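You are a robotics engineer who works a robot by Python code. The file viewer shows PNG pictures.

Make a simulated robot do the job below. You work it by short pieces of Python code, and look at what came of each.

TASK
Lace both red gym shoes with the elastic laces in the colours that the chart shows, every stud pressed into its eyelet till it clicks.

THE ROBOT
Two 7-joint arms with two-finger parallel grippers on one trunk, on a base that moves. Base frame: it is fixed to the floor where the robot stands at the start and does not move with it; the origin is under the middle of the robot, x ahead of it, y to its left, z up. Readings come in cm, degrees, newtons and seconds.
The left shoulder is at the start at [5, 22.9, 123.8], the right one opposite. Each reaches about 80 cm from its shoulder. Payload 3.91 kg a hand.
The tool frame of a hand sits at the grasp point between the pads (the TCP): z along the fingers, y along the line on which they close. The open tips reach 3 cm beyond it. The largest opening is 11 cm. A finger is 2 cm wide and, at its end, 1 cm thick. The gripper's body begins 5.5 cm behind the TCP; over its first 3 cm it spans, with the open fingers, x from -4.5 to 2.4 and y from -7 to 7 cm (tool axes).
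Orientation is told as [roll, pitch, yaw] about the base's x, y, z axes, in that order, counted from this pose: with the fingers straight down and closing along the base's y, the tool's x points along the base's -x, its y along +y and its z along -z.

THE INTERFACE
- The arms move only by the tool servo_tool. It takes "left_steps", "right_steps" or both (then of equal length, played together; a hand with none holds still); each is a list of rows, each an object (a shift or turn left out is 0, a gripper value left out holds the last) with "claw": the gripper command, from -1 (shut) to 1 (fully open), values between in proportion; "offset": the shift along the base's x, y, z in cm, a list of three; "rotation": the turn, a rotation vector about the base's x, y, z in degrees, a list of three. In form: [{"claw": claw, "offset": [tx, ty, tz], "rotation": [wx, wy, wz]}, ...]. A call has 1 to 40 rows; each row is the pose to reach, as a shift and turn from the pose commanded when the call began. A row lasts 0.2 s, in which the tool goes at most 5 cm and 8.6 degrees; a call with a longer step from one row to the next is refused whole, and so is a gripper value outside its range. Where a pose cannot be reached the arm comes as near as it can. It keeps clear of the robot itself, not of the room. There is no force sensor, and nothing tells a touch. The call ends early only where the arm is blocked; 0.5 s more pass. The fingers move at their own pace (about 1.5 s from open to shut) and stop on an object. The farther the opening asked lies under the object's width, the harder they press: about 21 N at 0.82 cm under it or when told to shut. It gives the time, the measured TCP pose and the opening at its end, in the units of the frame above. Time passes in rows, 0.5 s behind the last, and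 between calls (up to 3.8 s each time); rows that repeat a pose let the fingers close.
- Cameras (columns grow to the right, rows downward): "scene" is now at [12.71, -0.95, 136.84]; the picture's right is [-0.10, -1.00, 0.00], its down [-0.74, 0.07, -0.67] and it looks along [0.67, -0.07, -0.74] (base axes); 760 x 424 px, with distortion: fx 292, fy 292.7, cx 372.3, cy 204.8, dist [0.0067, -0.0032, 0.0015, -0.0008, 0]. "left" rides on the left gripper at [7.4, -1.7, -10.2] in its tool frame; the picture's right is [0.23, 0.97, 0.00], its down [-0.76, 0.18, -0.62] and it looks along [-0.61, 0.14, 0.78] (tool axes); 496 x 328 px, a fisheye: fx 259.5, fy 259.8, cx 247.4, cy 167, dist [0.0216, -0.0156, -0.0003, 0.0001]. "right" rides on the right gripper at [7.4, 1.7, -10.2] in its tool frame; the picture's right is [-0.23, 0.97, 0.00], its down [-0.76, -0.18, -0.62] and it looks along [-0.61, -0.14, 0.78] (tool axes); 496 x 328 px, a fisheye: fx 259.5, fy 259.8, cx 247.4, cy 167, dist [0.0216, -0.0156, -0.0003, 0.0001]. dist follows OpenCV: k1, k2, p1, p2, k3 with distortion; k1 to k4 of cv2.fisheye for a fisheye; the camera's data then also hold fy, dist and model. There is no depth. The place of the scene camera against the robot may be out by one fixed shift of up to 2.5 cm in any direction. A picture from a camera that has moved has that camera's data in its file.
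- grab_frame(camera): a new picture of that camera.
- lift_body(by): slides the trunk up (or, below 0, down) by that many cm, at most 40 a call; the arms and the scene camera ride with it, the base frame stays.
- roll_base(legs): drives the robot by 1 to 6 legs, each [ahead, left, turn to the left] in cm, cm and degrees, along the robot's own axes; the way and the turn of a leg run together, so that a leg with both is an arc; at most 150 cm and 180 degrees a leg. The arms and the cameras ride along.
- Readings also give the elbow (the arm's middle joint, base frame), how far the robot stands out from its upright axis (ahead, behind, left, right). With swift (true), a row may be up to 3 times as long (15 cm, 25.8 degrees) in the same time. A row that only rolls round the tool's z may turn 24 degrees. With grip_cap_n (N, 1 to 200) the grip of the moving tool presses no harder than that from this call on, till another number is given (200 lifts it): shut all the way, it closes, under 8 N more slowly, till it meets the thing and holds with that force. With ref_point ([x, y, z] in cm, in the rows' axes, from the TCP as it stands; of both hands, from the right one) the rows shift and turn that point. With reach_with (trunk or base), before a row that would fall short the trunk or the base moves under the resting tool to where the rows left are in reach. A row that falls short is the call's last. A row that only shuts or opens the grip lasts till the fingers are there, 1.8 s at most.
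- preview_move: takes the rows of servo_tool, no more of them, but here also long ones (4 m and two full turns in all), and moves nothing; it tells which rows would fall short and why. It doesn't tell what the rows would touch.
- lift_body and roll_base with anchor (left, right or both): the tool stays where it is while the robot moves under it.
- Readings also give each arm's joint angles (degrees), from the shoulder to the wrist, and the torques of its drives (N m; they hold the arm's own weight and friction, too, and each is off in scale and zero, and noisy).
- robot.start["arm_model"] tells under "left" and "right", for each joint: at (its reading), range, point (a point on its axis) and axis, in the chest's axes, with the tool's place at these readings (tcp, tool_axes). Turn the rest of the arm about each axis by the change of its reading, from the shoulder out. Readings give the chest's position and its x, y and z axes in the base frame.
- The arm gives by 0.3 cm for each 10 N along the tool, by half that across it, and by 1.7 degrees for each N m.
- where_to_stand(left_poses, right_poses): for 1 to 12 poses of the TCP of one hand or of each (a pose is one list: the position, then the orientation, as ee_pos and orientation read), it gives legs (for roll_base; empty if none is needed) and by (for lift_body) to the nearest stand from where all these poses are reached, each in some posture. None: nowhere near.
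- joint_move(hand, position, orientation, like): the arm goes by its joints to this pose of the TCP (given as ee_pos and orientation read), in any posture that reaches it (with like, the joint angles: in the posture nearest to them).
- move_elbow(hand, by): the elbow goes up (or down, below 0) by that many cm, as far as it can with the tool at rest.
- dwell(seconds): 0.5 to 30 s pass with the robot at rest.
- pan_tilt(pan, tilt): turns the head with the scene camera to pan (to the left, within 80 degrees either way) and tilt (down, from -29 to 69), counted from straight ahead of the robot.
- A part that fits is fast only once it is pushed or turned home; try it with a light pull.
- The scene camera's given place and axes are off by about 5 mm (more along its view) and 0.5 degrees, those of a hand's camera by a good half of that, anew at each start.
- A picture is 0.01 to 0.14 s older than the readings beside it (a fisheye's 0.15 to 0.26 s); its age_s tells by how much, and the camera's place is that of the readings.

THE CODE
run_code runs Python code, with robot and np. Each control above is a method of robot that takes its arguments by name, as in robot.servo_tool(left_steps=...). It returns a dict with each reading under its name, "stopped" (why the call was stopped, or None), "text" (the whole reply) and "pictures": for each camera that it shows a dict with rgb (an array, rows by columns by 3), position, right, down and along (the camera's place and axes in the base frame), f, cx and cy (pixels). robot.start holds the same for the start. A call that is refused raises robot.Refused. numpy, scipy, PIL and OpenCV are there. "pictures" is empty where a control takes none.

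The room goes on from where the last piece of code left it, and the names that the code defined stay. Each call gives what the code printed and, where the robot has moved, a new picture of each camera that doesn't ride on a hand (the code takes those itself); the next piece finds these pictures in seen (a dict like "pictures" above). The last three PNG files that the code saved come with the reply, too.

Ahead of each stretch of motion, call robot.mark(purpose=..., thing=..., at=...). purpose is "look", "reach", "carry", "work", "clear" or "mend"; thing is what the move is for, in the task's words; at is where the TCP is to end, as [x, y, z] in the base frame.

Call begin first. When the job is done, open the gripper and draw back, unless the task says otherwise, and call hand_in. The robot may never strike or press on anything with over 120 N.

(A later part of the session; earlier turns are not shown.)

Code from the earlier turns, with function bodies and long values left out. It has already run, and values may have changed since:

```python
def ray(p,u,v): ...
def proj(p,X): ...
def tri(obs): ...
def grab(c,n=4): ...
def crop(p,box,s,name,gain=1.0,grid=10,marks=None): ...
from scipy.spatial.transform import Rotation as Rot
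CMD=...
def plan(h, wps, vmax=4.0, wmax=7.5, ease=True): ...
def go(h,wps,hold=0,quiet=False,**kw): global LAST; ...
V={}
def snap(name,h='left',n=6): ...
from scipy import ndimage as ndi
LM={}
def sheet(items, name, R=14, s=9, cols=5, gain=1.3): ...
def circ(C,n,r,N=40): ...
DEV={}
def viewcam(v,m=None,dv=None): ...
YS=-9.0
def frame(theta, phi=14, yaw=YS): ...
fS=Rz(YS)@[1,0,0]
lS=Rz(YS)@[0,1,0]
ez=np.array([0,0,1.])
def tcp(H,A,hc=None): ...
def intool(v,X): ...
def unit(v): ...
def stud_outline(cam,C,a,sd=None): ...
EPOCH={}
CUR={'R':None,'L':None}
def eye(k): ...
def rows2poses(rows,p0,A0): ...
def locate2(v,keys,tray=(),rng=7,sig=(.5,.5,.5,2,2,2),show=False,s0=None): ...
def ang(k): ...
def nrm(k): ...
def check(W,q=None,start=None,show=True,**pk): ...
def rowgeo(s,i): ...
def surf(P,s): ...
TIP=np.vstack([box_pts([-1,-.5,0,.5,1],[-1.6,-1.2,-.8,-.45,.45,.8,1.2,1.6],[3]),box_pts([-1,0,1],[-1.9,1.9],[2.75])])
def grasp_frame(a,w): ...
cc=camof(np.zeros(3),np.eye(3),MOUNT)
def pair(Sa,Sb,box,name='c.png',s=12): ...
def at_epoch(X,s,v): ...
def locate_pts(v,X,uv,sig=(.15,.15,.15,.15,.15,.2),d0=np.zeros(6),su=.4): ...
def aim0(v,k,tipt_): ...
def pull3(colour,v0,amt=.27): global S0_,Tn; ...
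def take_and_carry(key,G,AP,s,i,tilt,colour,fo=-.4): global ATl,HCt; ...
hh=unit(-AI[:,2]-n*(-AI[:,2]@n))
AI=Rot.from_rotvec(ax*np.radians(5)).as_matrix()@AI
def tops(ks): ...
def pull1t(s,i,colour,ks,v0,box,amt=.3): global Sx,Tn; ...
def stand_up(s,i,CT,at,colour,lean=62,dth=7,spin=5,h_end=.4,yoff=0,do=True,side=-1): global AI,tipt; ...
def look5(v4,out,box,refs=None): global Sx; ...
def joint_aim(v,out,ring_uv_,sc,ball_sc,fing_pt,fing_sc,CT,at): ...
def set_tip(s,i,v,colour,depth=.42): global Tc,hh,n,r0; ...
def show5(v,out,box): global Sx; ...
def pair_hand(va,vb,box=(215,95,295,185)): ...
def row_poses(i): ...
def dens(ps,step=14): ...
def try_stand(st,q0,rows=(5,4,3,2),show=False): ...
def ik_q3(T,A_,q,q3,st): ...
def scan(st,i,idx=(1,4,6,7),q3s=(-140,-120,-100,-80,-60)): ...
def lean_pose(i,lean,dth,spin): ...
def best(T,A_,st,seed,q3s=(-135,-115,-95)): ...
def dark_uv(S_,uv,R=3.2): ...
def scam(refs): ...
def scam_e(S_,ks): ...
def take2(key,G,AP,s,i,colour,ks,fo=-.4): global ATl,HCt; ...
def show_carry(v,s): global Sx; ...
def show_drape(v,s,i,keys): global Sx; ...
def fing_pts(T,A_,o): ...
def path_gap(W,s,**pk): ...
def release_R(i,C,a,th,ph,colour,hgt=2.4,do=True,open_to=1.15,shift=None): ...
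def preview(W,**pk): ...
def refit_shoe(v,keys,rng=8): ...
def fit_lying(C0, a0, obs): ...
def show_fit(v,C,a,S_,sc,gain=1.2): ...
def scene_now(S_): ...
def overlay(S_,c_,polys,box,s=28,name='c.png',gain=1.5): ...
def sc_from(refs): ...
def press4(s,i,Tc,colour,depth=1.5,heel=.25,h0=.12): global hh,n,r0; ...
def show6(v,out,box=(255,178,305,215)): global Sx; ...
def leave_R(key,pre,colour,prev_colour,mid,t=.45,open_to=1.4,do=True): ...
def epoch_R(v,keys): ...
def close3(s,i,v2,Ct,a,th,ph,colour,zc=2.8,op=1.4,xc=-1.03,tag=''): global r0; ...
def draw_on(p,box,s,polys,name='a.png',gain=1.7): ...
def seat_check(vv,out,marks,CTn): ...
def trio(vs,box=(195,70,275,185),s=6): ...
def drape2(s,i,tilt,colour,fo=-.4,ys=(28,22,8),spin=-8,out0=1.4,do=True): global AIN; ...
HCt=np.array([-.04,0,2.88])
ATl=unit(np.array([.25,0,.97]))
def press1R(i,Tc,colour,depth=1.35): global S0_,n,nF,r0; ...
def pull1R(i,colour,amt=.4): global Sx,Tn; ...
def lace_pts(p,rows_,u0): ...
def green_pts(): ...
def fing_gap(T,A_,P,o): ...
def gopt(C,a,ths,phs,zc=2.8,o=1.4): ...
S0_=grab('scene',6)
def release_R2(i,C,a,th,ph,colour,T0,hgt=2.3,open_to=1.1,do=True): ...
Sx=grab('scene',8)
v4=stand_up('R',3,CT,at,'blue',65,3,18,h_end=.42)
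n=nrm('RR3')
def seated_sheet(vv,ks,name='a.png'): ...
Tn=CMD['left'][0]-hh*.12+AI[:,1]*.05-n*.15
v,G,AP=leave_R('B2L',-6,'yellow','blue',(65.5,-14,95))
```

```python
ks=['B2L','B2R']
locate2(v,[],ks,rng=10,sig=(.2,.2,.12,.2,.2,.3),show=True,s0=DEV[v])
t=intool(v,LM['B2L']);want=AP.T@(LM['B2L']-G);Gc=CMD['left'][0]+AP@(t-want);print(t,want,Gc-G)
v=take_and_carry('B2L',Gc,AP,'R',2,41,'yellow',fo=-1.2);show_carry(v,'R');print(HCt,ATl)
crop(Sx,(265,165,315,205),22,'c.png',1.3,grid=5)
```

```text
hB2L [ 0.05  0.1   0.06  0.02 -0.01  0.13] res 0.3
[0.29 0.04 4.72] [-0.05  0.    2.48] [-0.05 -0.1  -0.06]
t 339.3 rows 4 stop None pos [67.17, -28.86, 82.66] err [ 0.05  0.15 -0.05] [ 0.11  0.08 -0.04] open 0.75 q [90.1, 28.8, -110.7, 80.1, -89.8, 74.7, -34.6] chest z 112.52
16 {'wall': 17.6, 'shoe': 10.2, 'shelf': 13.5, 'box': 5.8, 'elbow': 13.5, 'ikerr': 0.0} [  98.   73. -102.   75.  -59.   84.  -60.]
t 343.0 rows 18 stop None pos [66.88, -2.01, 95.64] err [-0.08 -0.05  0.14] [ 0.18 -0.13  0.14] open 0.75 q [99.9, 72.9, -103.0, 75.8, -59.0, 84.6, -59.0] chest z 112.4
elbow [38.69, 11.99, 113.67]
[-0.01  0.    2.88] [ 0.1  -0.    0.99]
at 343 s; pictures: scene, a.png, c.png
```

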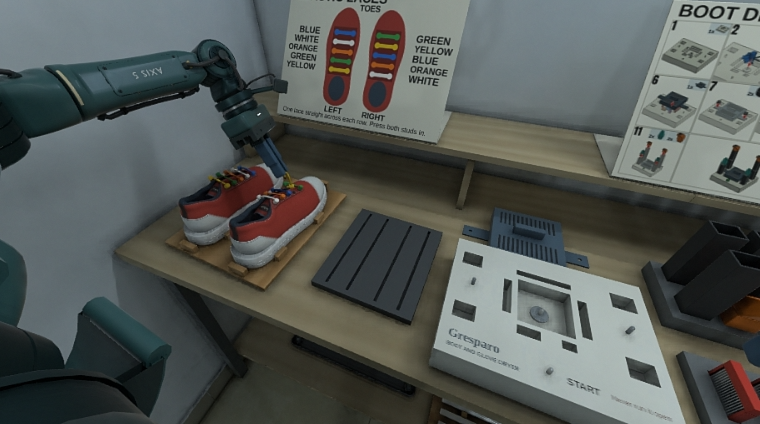

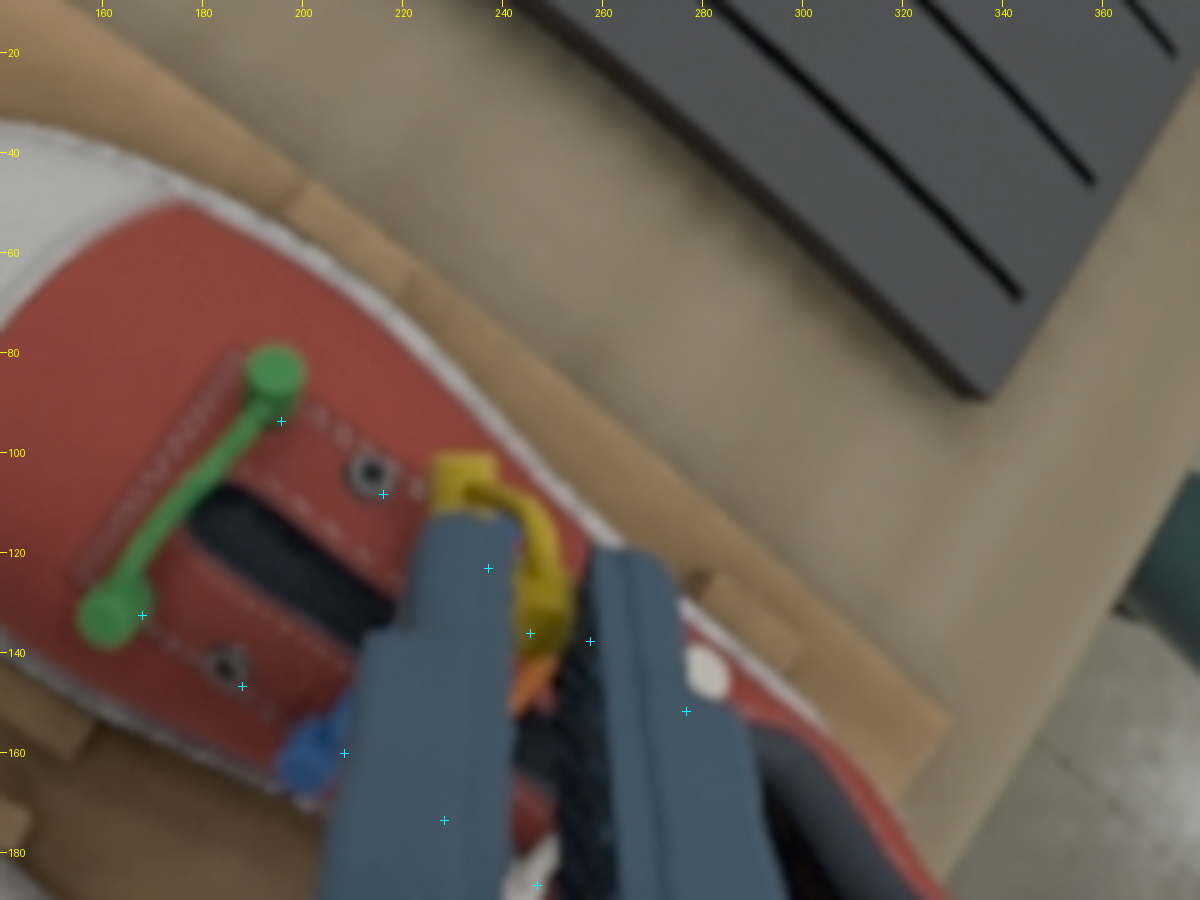

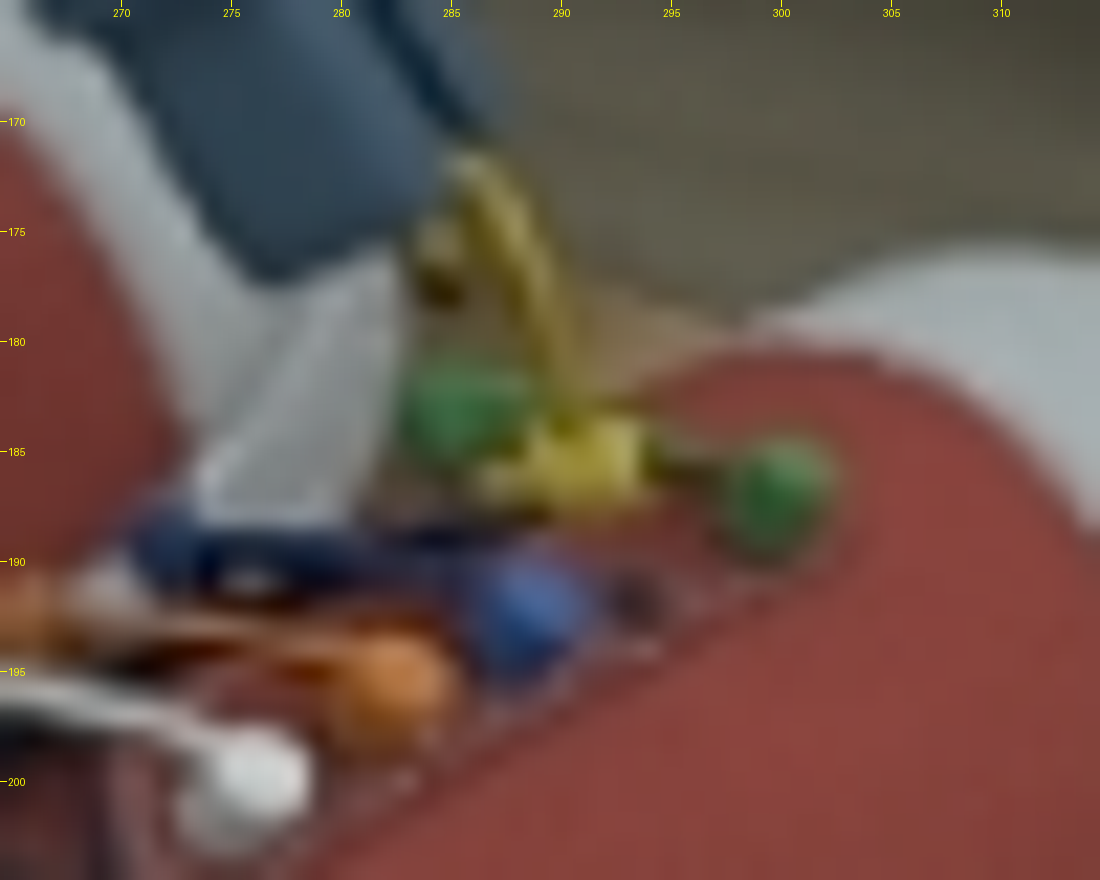

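```python
epoch_R(v,['RR2','RL2']);cam=viewcam(v);sc=sc_from([('RR2',293.5,191.9,0)])
med,out,sg,rid=rowgeo('R',2)
Ch,ah=fit_lying(rid+ez*1.5-lS*2,lS,[(cam,0,(232.3,106.2),.5),(cam,-.4,(232.4,100.8),.8),(sc,0,(291.2,185.4),.3),(sc,.81,(287.3,186.3),.3)])
Hh=V[v]['cmd'][0]+DEV[v][:3]+V[v]['cmd'][1]@HCt
f3=lambda P,r_:np.array([(P-r_)@fS,(P-r_)@lS,(P-r_)[2]]).round(2)
print('row2 hang',f3(Ch,rid),'axis',ah@fS,ah@lS,'held',f3(Hh,rid),'rel',f3(Ch,Hh))
for i,hu,su in[(5,(237.5,101.5),(276.5,194.2)),(4,(236.5,101),(282.3,190.3)),(3,(234.3,102),(289.3,188))]:
    vv='dR%d'%i;c_=dict(viewcam('S11'));c_['cx']+=.9;c_['cy']-=.2;P,e=tri([(viewcam(vv),*hu),(c_,*su)]);H_=V[vv]['cmd'][0]+DEV[vv][:3]+V[vv]['cmd'][1]@HCt
    print(i,f3(P,rowgeo('R',i)[3]),e,'rel',f3(P,H_))
sheet([(V[v],'held',proj(cc,HCt-ATl*.4)[0],stud_outline(cc,HCt,ATl)),(V[v],'raw',proj(cc,HCt-ATl*.4)[0],[]),(V[v],'hang',proj(cam,Ch)[0],stud_outline(cam,Ch,ah))]+[(V[v],k,proj(cam,eye(k))[0],[proj(cam,circ(eye(k),nrm(k),.42))]) for k in ['RR2','RL2']],'a.png',R=14,s=11,cols=3,gain=1.7)
print('RR3 top',f3(eye('RR3')+nrm('RR3')*.87,rid),'RR1 top',f3(eye('RR1')+nrm('RR1')*.87,rid),'RR2',f3(eye('RR2'),rid))
```

```text
R18 [ 0.04 -0.06 -0.01 -0.03  0.   -0.22] [-0.01  0.01  0.04  0.    0.    0.01] read [-0.08 -0.05  0.14]
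scene shift [ 0.25 -0.22]
C [67.38 -4.42 89.82] a [-0.43  0.9  -0.11] elev -6 over surf [2.73] res [-0.1  0.8  0.3  0.1  0.7  0.3  0.8 -0.5]
row2 hang [-0.73 -2.32  1.78] axis -0.5641648482464531 0.8189394447934275 held [-1.52 -1.27  4.94] rel [ 0.8  -1.05 -3.16]
5 [ 0.05 -2.73  1.78] [0.12, 0.12] rel [ 0.61 -1.48 -3.18]
4 [-0.02 -2.61  1.83] [0.13, 0.13] rel [ 0.72 -1.43 -3.05]
3 [ 0.12 -2.54  1.58] [0.09, 0.09] rel [ 0.77 -1.35 -3.36]
RR3 top [-1.74 -2.37  0.68] RR1 top [ 2.09 -2.27 -0.32] RR2 [-0.02 -1.84 -0.54]
at 343 s; pictures: a.png
```

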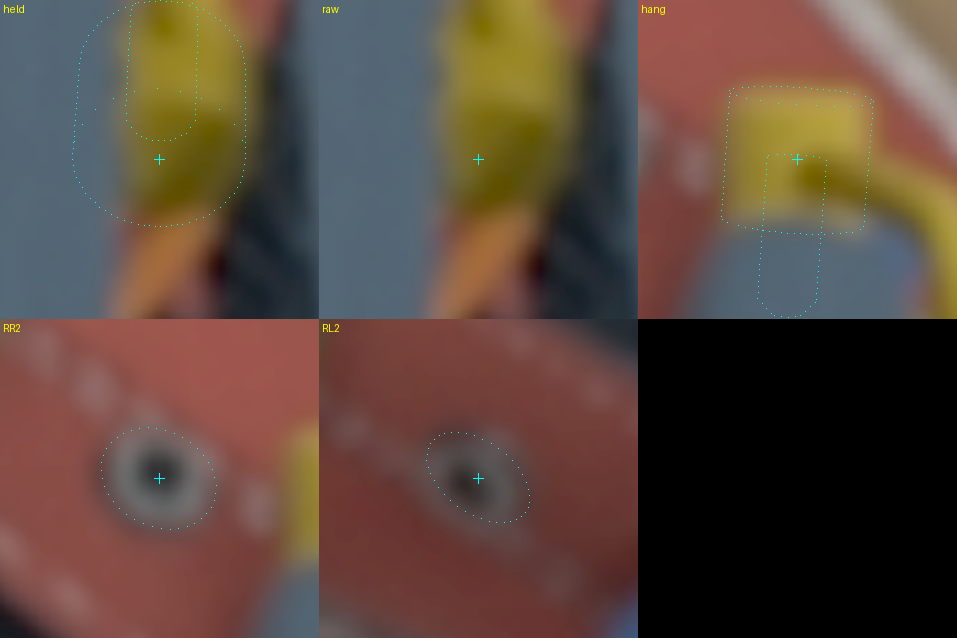

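```python
def gopt2(C,a,ths,phs,zc=2.85,o=1.3,xc=-1.0):
    G_=green_pts();hd=G_[75:];lc_=G_[:75]
    for th in ths:
        for ph in phs:
            A_=grasp_frame(a,-frame(th,ph)[:,2]);T_=C-A_@[xc,0,zc];P=(TIP[:40]+np.outer(np.sign(TIP[:40,1]),[0,.2,0]))@A_.T+T_
            rg=min(fing_gap(T_,A_,circ(eye('RR2')+nrm('RR2')*.1,nrm('RR2'),.35,16),oo) for oo in(.76,o))
            print('th',th,'ph',ph,'gamma %.0f tip %.2f ring %.2f head %.2f lace %.2f'%(np.degrees(np.arccos((A_.T@a)[2])),(P[:,2]-surf(P,'R')).min(),rg,min(fing_gap(T_,A_,hd,oo) for oo in(.76,o)),min(fing_gap(T_,A_,lc_,oo) for oo in(.76,o))))
for t_,psi in[(-.3,5),(.3,15),(.9,25)]:
    C_=rid+fS*t_-lS*1.45;C_[2]=surf(C_,'R')[0]+.53;a_=unit(-fS*np.cos(np.radians(psi))-lS*np.sin(np.radians(psi))+ez*.05);print('toe',t_)
    gopt2(C_,a_,(0,-10),(-10,-3,4,11))
```

```text
toe -0.3
th 0 ph -10 gamma 103 tip 0.05 ring 0.46 head 0.68 lace 0.87
th 0 ph -3 gamma 96 tip 0.06 ring 0.45 head 0.43 lace 0.65
th 0 ph 4 gamma 89 tip 0.07 ring 0.43 head 0.21 lace 0.47
th 0 ph 11 gamma 82 tip 0.08 ring 0.40 head 0.09 lace 0.41
th -10 ph -10 gamma 104 tip 0.24 ring 0.39 head 0.56 lace 0.95
th -10 ph -3 gamma 97 tip 0.24 ring 0.38 head 0.32 lace 0.73
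th -10 ph 4 gamma 90 tip 0.24 ring 0.36 head 0.11 lace 0.54
th -10 ph 11 gamma 83 tip 0.24 ring 0.33 head 0.06 lace 0.44
toe 0.3
th 0 ph -10 gamma 103 tip -0.07 ring 0.44 head 0.39 lace 0.52
th 0 ph -3 gamma 96 tip -0.03 ring 0.42 head 0.18 lace 0.31
th 0 ph 4 gamma 89 tip 0.01 ring 0.40 head -0.03 lace 0.10
th 0 ph 11 gamma 82 tip 0.05 ring 0.38 head -0.26 lace -0.03
th -10 ph -10 gamma 105 tip 0.17 ring 0.37 head 0.28 lace 0.62
th -10 ph -3 gamma 98 tip 0.19 ring 0.36 head 0.09 lace 0.42
th -10 ph 4 gamma 92 tip 0.21 ring 0.34 head -0.11 lace 0.23
th -10 ph 11 gamma 85 tip 0.24 ring 0.32 head -0.33 lace 0.08
toe 0.9
th 0 ph -10 gamma 102 tip -0.22 ring 0.78 head 0.11 lace 0.26
th 0 ph -3 gamma 96 tip -0.13 ring 0.77 head -0.02 lace 0.11
th 0 ph 4 gamma 89 tip -0.04 ring 0.76 head -0.17 lace -0.04
th 0 ph 11 gamma 83 tip 0.04 ring 0.74 head -0.32 lace -0.17
th -10 ph -10 gamma 106 tip 0.07 ring 0.79 head 0.01 lace 0.35
th -10 ph -3 gamma 100 tip 0.13 ring 0.77 head -0.12 lace 0.22
th -10 ph 4 gamma 93 tip 0.18 ring 0.74 head -0.25 lace 0.13
th -10 ph 11 gamma 87 tip 0.23 ring 0.72 head -0.39 lace -0.01
at 343 s; pictures: none, as the robot has not moved
```

```python
def row_pts(i):
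    L=eye('RL%d'%i)+nrm('RL%d'%i)*.3;R_=eye('RR%d'%i)+nrm('RR%d'%i)*.3;P=np.linspace(L,R_,30);P[:,2]=np.maximum(P[:,2],surf(P,'R')+.2)
    P=[p_+o for p_ in P for o in(ez*.18,fS*.18,-fS*.18)]
    for k in('RL%d'%i,'RR%d'%i): P+=[p_ for h in(.3,.6,.9) for p_ in circ(eye(k)+nrm(k)*h,nrm(k),.45,24)]
    return np.array(P)
HCt=np.array([.03,0,2.88])
n=nrm('RL2');E=eye('RL2');th,ph=ang('RL2');AIN=Rot.from_rotvec(n*np.radians(-1.5)).as_matrix()@frame(41,ph)
P_=lambda lat,z,f:rid-lS*lat+ez*z+fS*f
Tend=E+n*.4-AIN@(HCt+ATl);W=[]
for H,t,y in zip([P_(1.5,3.4,-1.33),P_(.7,2.5,-1.5),P_(-.7,1.95,-1.65),P_(-1.9,1.45,-1.05)],(27,30,34,38),(27,22,11,3)):
    A_=frame(t,ph,YS+y);W.append((tcp(H,A_,HCt),A_,None,.45))
W+=[(Tend+ez*.45-lS*.1-fS*.1,AIN,None,.3),(Tend,AIN,None)]
check(W);rows,end=plan('left',W);ps=rows2poses(rows,*CMD['left'][:2]);OB=np.vstack([row_pts(3),green_pts()])
print([(round(fing_gap(T_,A_,OB,.76),1),round(float(np.linalg.norm(OB-(T_+A_@(HCt+ATl*.8)),axis=1).min()-.2),1)) for T_,A_ in ps])
Ts=E+n*.47-AIN@HCt;print([(k,(AIN.T@(eye(k)+nrm(k)*.87-Ts)).round(2)) for k in('RL1','RL3')],fing_gap(Ts,AIN,OB,.76),np.degrees(np.arccos(-(AIN@ATl)@n)))
```

```text
14 {'wall': 9.1, 'shoe': 3.0, 'shelf': 11.9, 'box': 9.0, 'elbow': 13.3, 'ikerr': 0.0} [  82.   51. -102.   25.  -43.  105. -111.]
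[(1.8, 1.6), (1.4, 1.2), (0.9, 0.9), (0.9, 0.7), (0.8, 0.5), (0.8, 0.4), (0.9, 0.3), (0.8, 0.3), (0.6, 0.4), (0.6, 0.6), (0.6, 0.8), (0.6, 0.9), (0.6, 1.2), (0.4, 1.3)]
[('RL1', array([ 0.1 , -1.96,  2.48])), ('RL3', array([-0.08,  1.93,  2.54]))] 0.09715876745807961 1.2074182697257333e-06
at 343 s; pictures: none, as the robot has not moved
```

```python
r_=preview(W+[(Ts-n*1.0,AIN,None),(Ts-AIN[:,2]*2.2+ez*.3,AIN,None)])
if 'every row is in reach' in r_['text']:
    robot.mark(purpose='carry',thing='yellow lace',at=Tend.tolist())
    r=go('left',W,hold=2);v='eR2';snap(v);EPOCH[v]=dict(CUR);DEV[v]=np.r_[np.array(r['left_ee_pos'])-CMD['left'][0],0,0,0]*.5
    crop(V[v],(160,35,320,160),7,'a.png',1.5,grid=10,marks=list(proj(viewcam(v),[eye('RL2'),eye('RR2')]))+list(proj(cc,[HCt-ATl*.4])))
    Sx=grab('scene',6);crop(Sx,(265,170,315,207),22,'c.png',1.3,grid=5)
```

```text
every row is in reach
t 346.8 rows 16 stop None pos [69.82, 2.36, 90.21] err [-0.04 -0.01 -0.  ] [ 0.31 -0.12  0.24] open 0.75 q [82.8, 51.7, -99.6, 25.3, -44.6, 105.5, -109.8] chest z 112.4
at 347 s; pictures: scene, a.png, c.png
```

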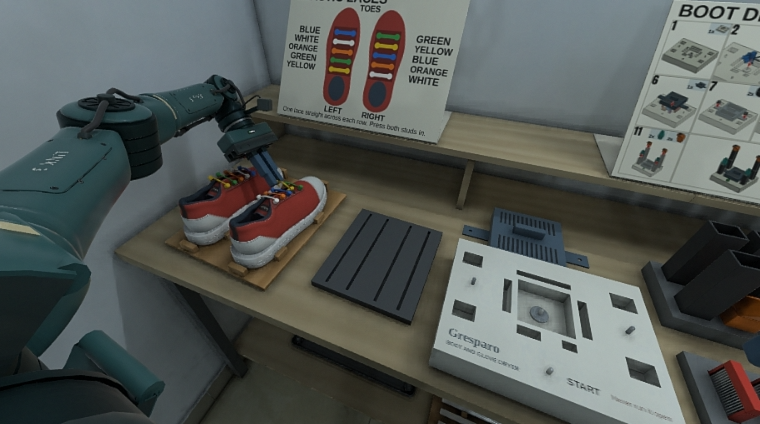

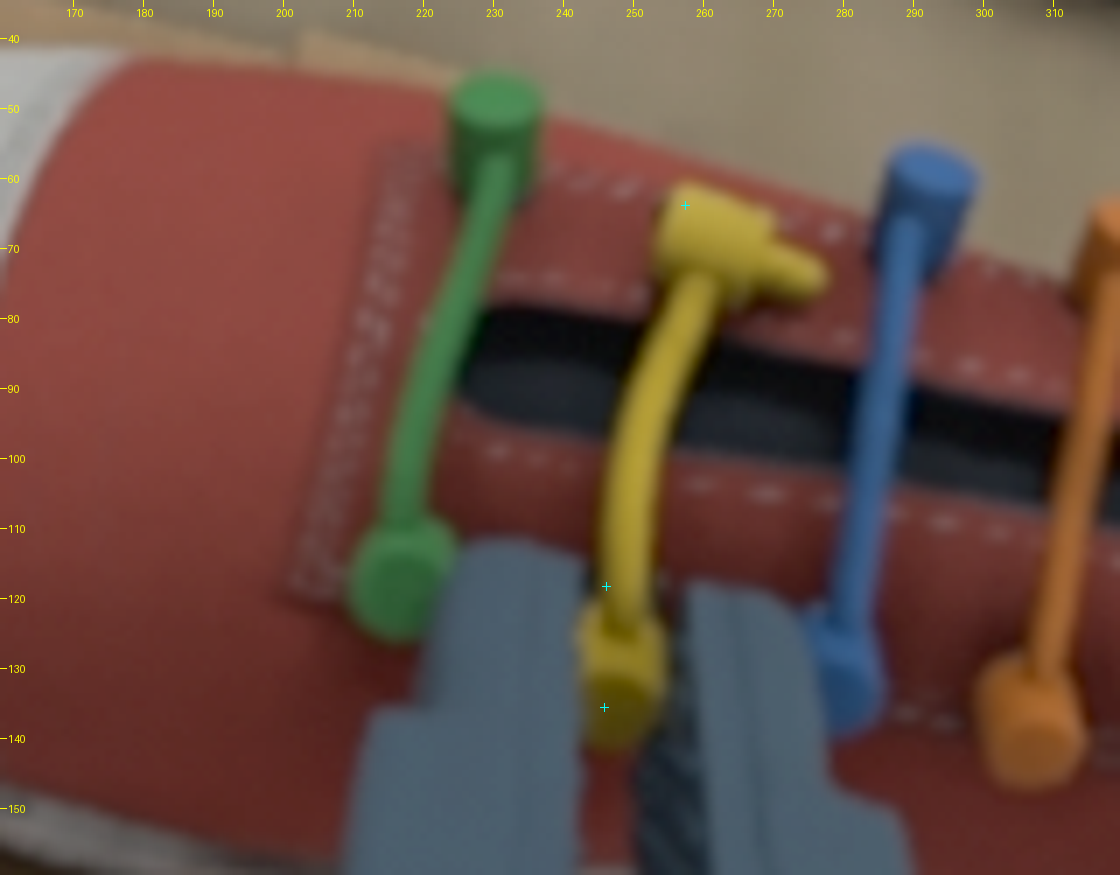

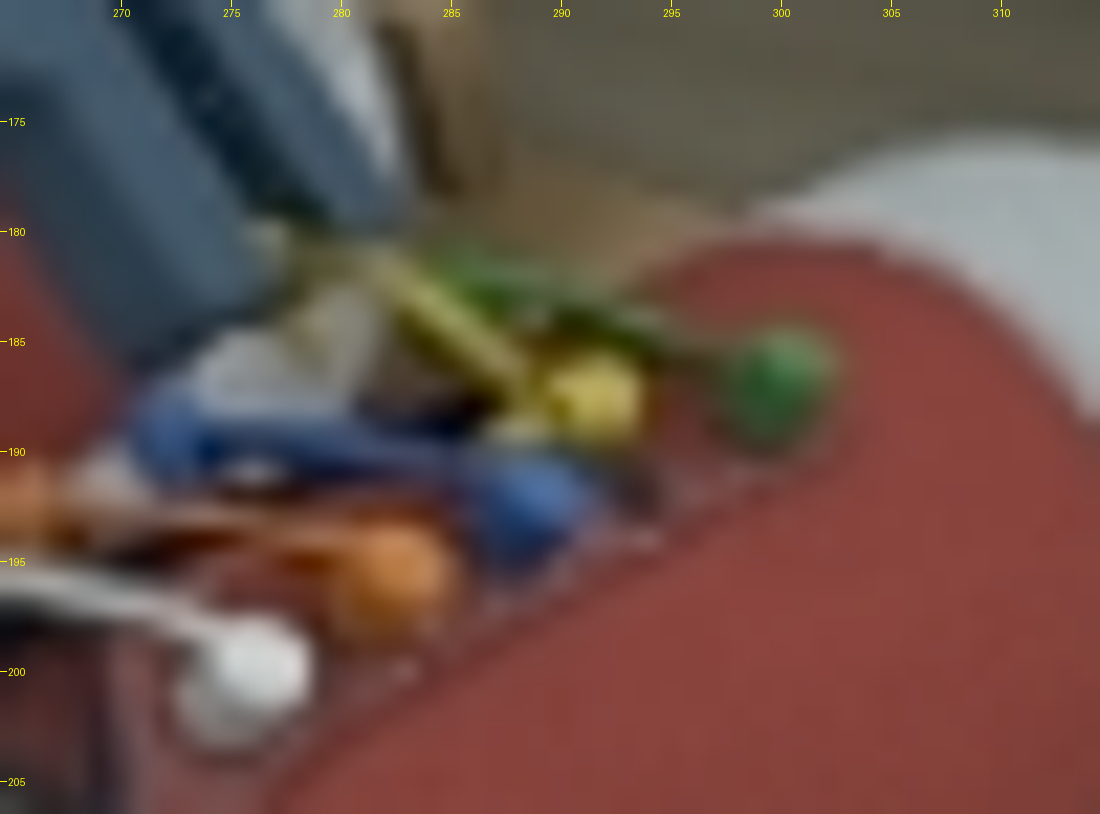

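```python
def top_uv2(v,X,nn,rng=5):
    cam=viewcam(v);a_=V[v]['rgb'].astype(float);c0=proj(cam,X)[0]
    ci=proj(cam,circ(X,nn,.33,24));co=proj(cam,circ(X,nn,.53,24))
    def s_(d): return np.mean(np.sqrt(sum((ndi.map_coordinates(a_[...,j],(ci+d).T[::-1],order=1)-ndi.map_coordinates(a_[...,j],(co+d).T[::-1],order=1))**2 for j in range(3)))**.7)
    b=max((s_(np.array([x,y])),x,y) for x in np.arange(-rng,rng+.1,.5) for y in np.arange(-rng,rng+.1,.5))
    b=max((s_(np.array([x,y])),x,y) for x in b[1]+np.arange(-.5,.51,.1) for y in b[2]+np.arange(-.5,.51,.1));return c0+b[1:]
locate_pts('sRL3',[at_epoch(LM[k],'R','sRL3') for k in['RL2','RR3']],[(214.3,127.3),(247.4,66.2)],sig=(.15,.15,.15,.15,.15,.2))
T2={};its=[]
for k,vs in[('RL1',['eR3','pRL3']),('RR1',['pRL3','sRL3']),('RL4',['sRL3']),('RR4',['pRL3','sRL3']),('RL5',['eR3','sRL3'])]:
    o=[]
    for vv in vs:
        X=at_epoch(LM[k],'R',vv)+nrm(k)*.87;uv=top_uv2(vv,X,nrm(k),4);o_,d_=ray(viewcam(vv),*uv);Y=o_+d_*((X-o_)@d_);o.append(Y-X);its.append((V[vv],vv+k,uv))
    T2[k]=np.mean(o,0);print(k,np.round(o,2).tolist())
ks=['RL1','RR1','RL4','RR4','RL5'];X=[eye(k)+nrm(k)*.87+T2[k] for k in ks];uv=[top_uv2(v,x,nrm(k),4) for x,k in zip(X,ks)]
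locate_pts(v,X,uv,d0=DEV[v],su=.5);its+=[(V[v],k,u) for k,u in zip(ks,uv)]
sheet(its,'a.png',R=11,s=9,cols=7,gain=1.6)
Tc=aim0(v,'RL2',HCt+ATl);print([(k,intool(v,eye(k)+nrm(k)*.87).round(2)) for k in('RL1','RL3')])
sheet([(V[k],k,proj(cc,HCt)[0],stud_outline(cc,HCt,ATl)+([proj(viewcam(k),circ(eye('RL2'),n,.42))] if k=='eR2' else [])) for k in('eR5','eR2')],'b.png',R=20,s=12,cols=2,gain=2)
```

```text
sRL3 [-0.06 -0.05 -0.13  0.01  0.    0.01] [ 0.4 -0.5 -0.4  0.5]
RL1 [[0.02, 0.01, -0.0], [0.04, -0.02, 0.0]]
RR1 [[0.03, -0.04, 0.02], [0.03, -0.03, 0.02]]
RL4 [[-0.15, -0.23, 0.08]]
RR4 [[-0.04, -0.02, 0.03], [-0.02, -0.0, 0.01]]
RL5 [[-0.11, 0.14, 0.04], [-0.11, 0.07, 0.04]]
eR2 [ 0.19  0.02  0.26  0.02 -0.03  0.06] [-0.3 -1.7 -0.4 -0.6  4.8  5.1 -2.5 -1.2 -2.  -1.5]
RL2 eyelet in tool [0.03 0.14 4.52] tip above 0.63 sideways [-0.17  0.14  0.02]
[('RL1', array([ 0.05, -1.83,  3.66])), ('RL3', array([-0.13,  2.06,  3.71]))]
at 347 s; pictures: a.png, b.png
```

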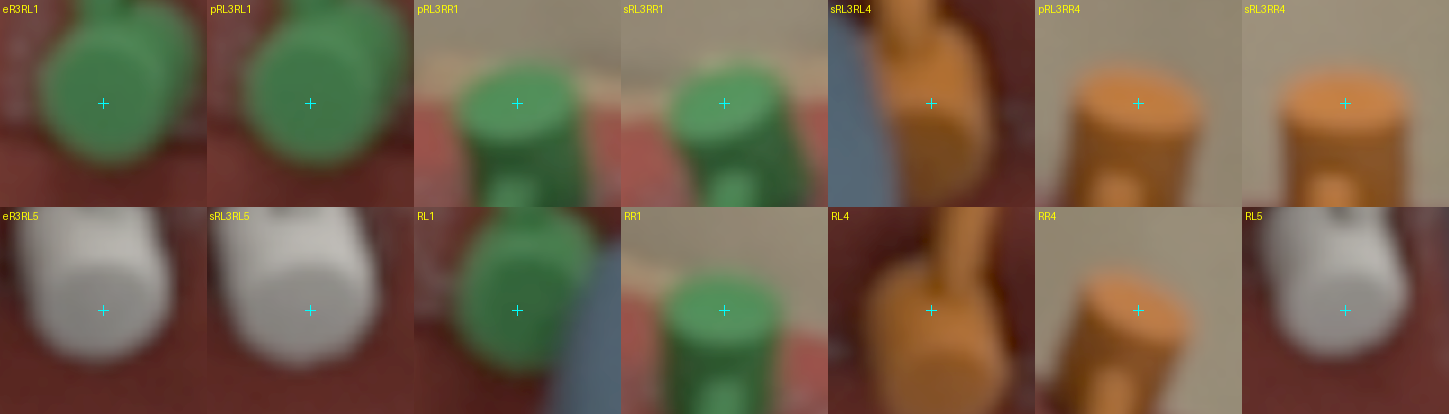

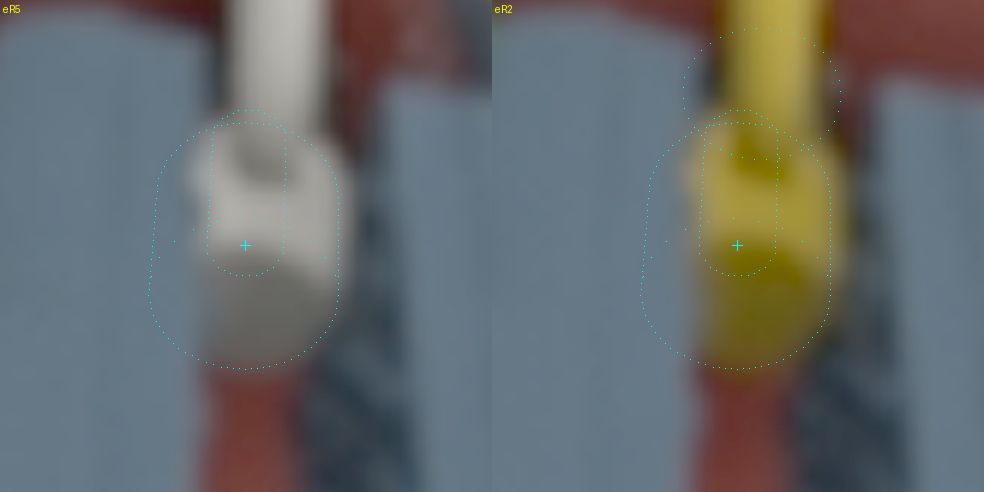

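```python
idx=[0,1,3,4]
locate_pts(v,[X[j] for j in idx],[uv[j] for j in idx],d0=np.array([-.02,0,0,0,0,0]),su=.5)
Tc=aim0(v,'RL2',HCt+ATl);print([(k,intool(v,eye(k)+nrm(k)*.87).round(2)) for k in('RL1','RL3')],proj(viewcam(v),eye('RL2')))
cam=viewcam(v)
draw_on(V[v],(205,100,295,150),12,[proj(cam,circ(eye('RL2'),n,.42,40))]+sum([stud_outline(cam,eye(k)+nrm(k)*.47,-nrm(k)) for k in['RL1','RL3']],[]),gain=2.0)
```

```text
eR2 [ 0.17 -0.07  0.1  -0.01 -0.    0.03] [-0.   0.1  0.1 -0.4 -0.4 -0.5  0.2  0.6]
RL2 eyelet in tool [0.06 0.16 4.35] tip above 0.47 sideways [-0.12  0.16  0.01]
[('RL1', array([ 0.08, -1.81,  3.49])), ('RL3', array([-0.1 ,  2.08,  3.54]))] [[248.43 119.69]]
at 347 s; pictures: a.png
```

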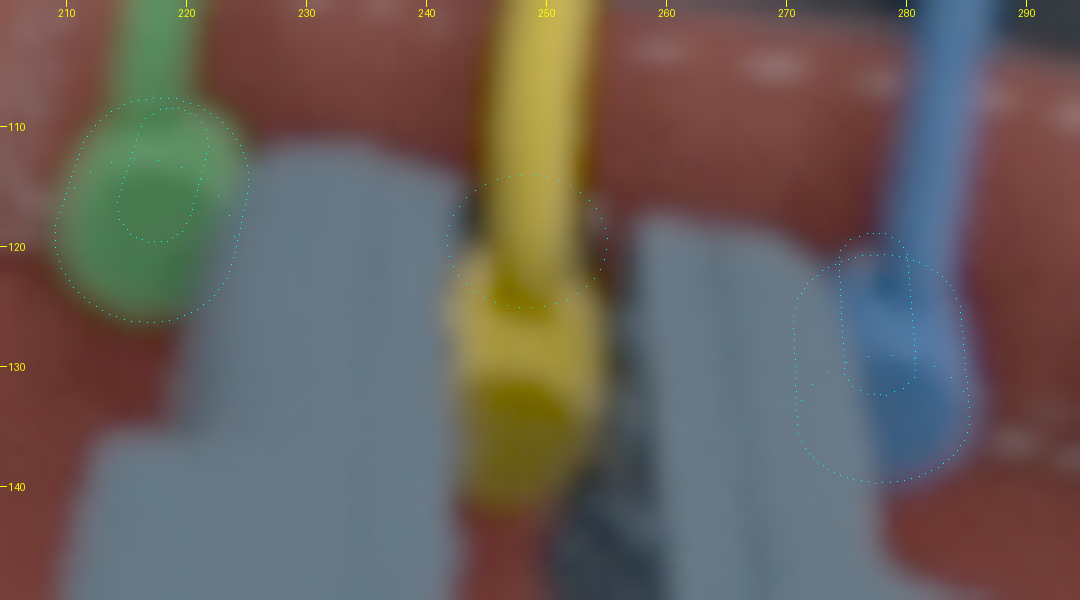

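```python
Tc=aim0(v,'RL2',HCt+ATl+[0,.02,0])
r=press1R(2,Tc,'yellow',1.4)
crop(V['pRL2'],(190,35,320,160),8,'a.png',1.5,grid=10);crop(S0_,(270,174,310,204),26,'c.png',1.2,grid=5)
```

```text
RL2 eyelet in tool [0.06 0.16 4.35] tip above 0.47 sideways [-0.12  0.14  0.01]
t 348.0 rows 6 stop None pos [69.45, 1.74, 89.39] err [0.18 0.57 0.49] [ 0.2  -0.43  0.5 ] open 0.76 q [82.2, 54.8, -99.1, 32.4, -44.3, 101.5, -107.2] chest z 112.41
F axial 14.7 [ -4.42 -10.6   -9.26] travel -1.08
at 349 s; pictures: scene, a.png, c.png
```

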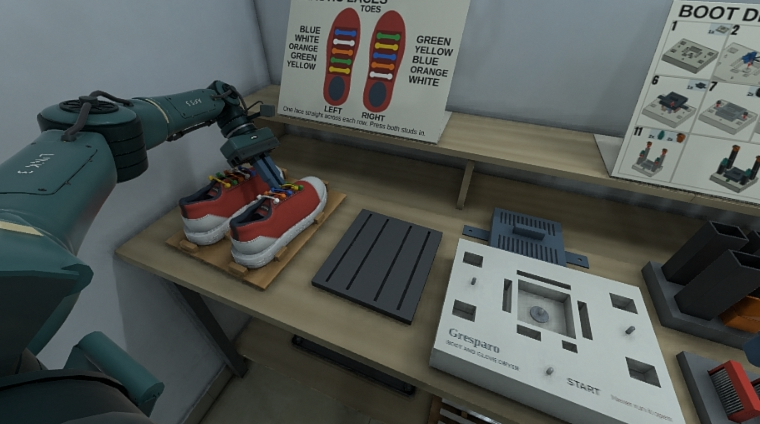

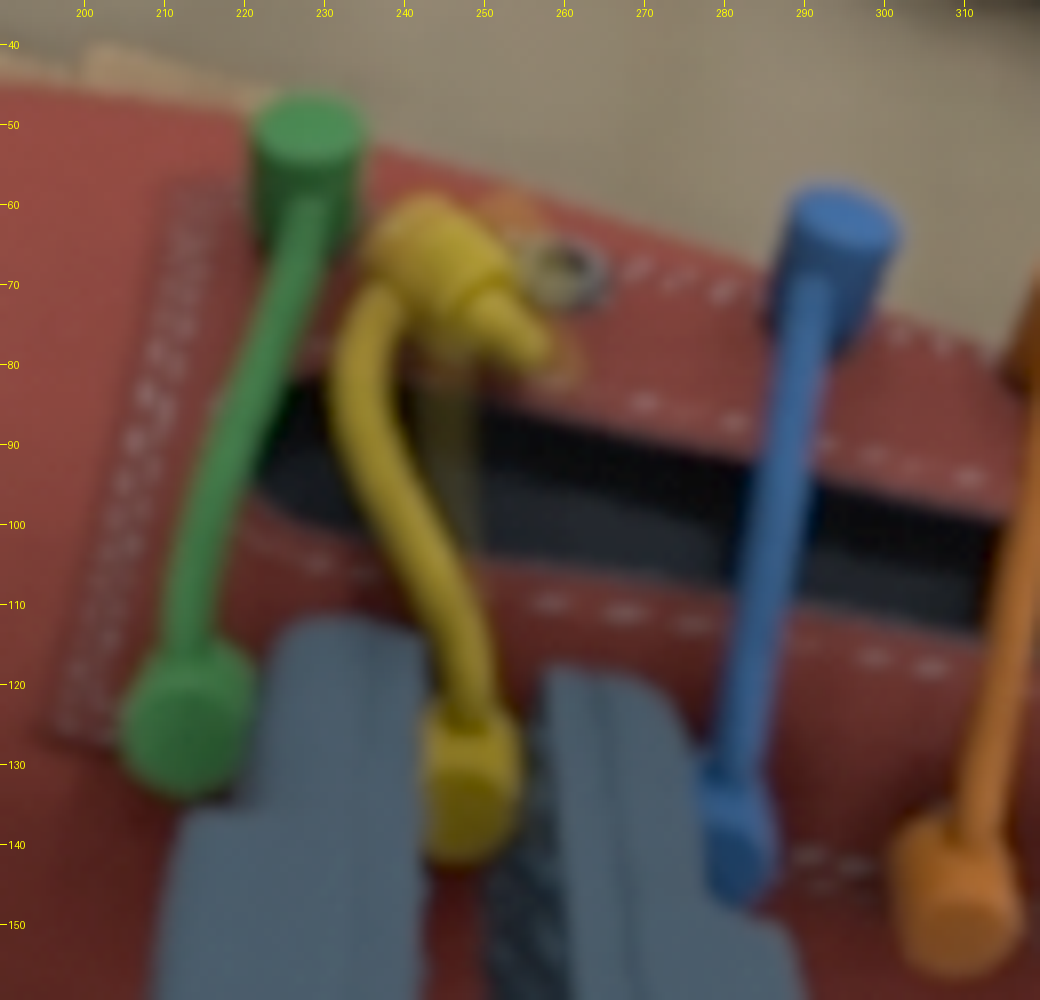

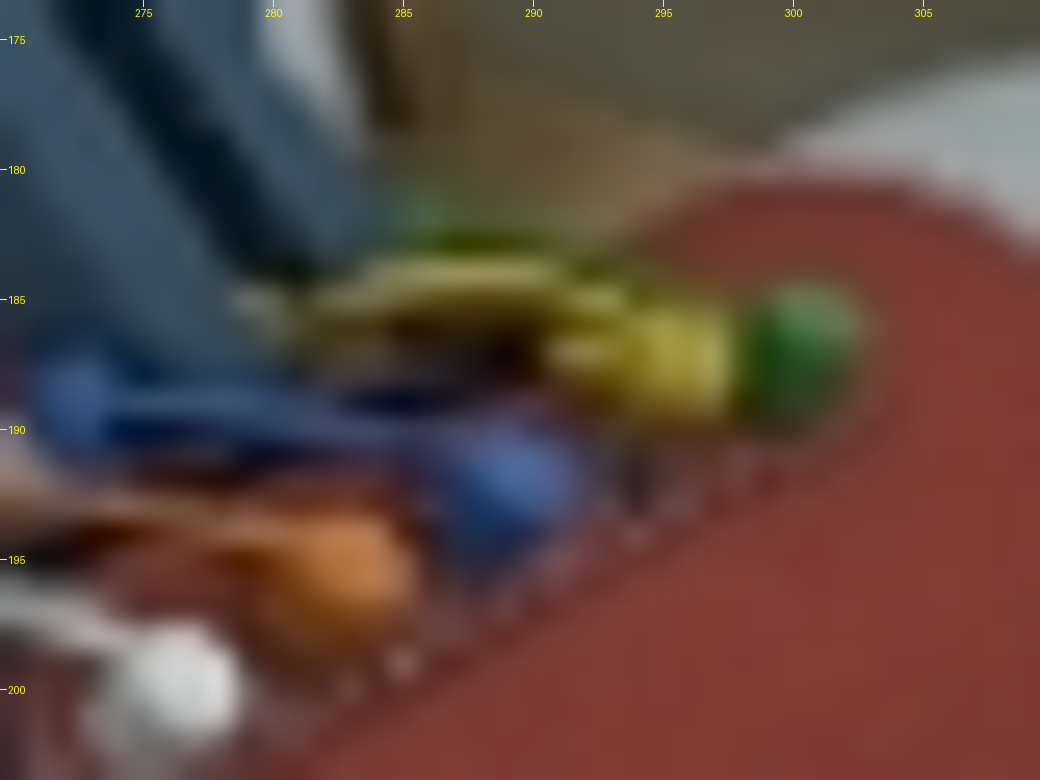

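```python
vv='pRL2';snap(vv);S0_=grab('scene',8)
ks=['RL1','RR1','RR4','RL5'];X=[eye(k)+nrm(k)*.87+T2[k] for k in ks];DEV[vv]=DEV[vv]+[.17,-.07,.1,0,0,0];uv=[top_uv2(vv,x,nrm(k),4) for x,k in zip(X,ks)]
locate_pts(vv,X+[eye('RR2')],uv+[(259.8,68.7)],d0=DEV[vv],su=.5,sig=(.3,.3,.3,.3,.3,.3))
Et=intool(vv,eye('RL2'));print('eyelet in tool',Et,'head over eyelet',(HCt-Et)@(AIN.T@n))
crop(V[vv],(190,35,320,160),8,'a.png',1.5,grid=10);crop(S0_,(270,174,310,204),26,'c.png',1.2,grid=5)
```

```text
pRL2 [ 0.4   0.45  0.5   0.27  0.2  -0.17] [-2.1 -1.7  1.1  1.3 -0.2 -0.1  1.6 -0.5 -0.2  1.3]
eyelet in tool [0.15 0.09 3.15] head over eyelet 0.28531664839520543
at 349 s; pictures: a.png, c.png
```

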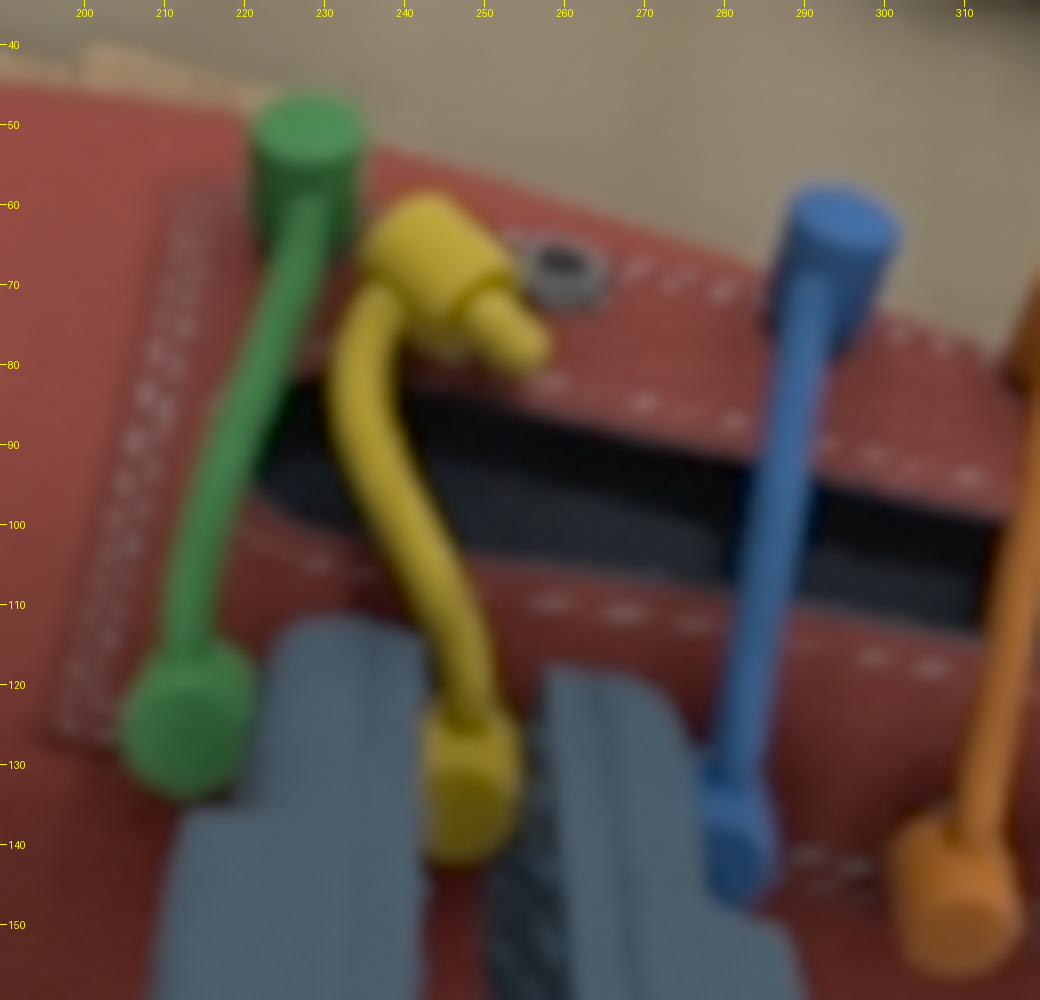

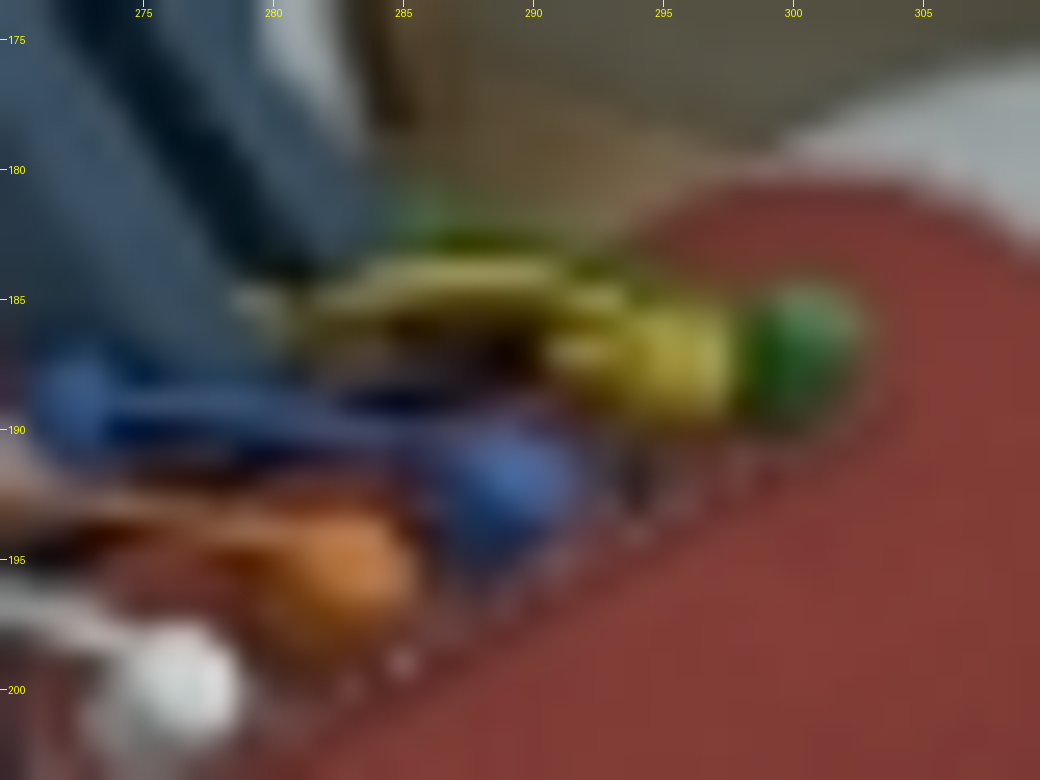

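```python
pull1R(2,'yellow',.3)
snap('uRL2');pair_hand('pRL2','uRL2',(200,45,310,155))
```

```text
t 350.0 rows 4 stop None pos [69.58, 1.96, 89.63] err [ 0.03 -0.06 -0.03] [ 0.41 -0.2   0.21] open 0.76 q [82.3, 53.5, -99.1, 29.3, -44.7, 103.3, -108.5] chest z 112.4
F axial -3.3 [1.04 0.68 3.81] travel -0.73
at 350 s; pictures: scene, c.png, a.png
```

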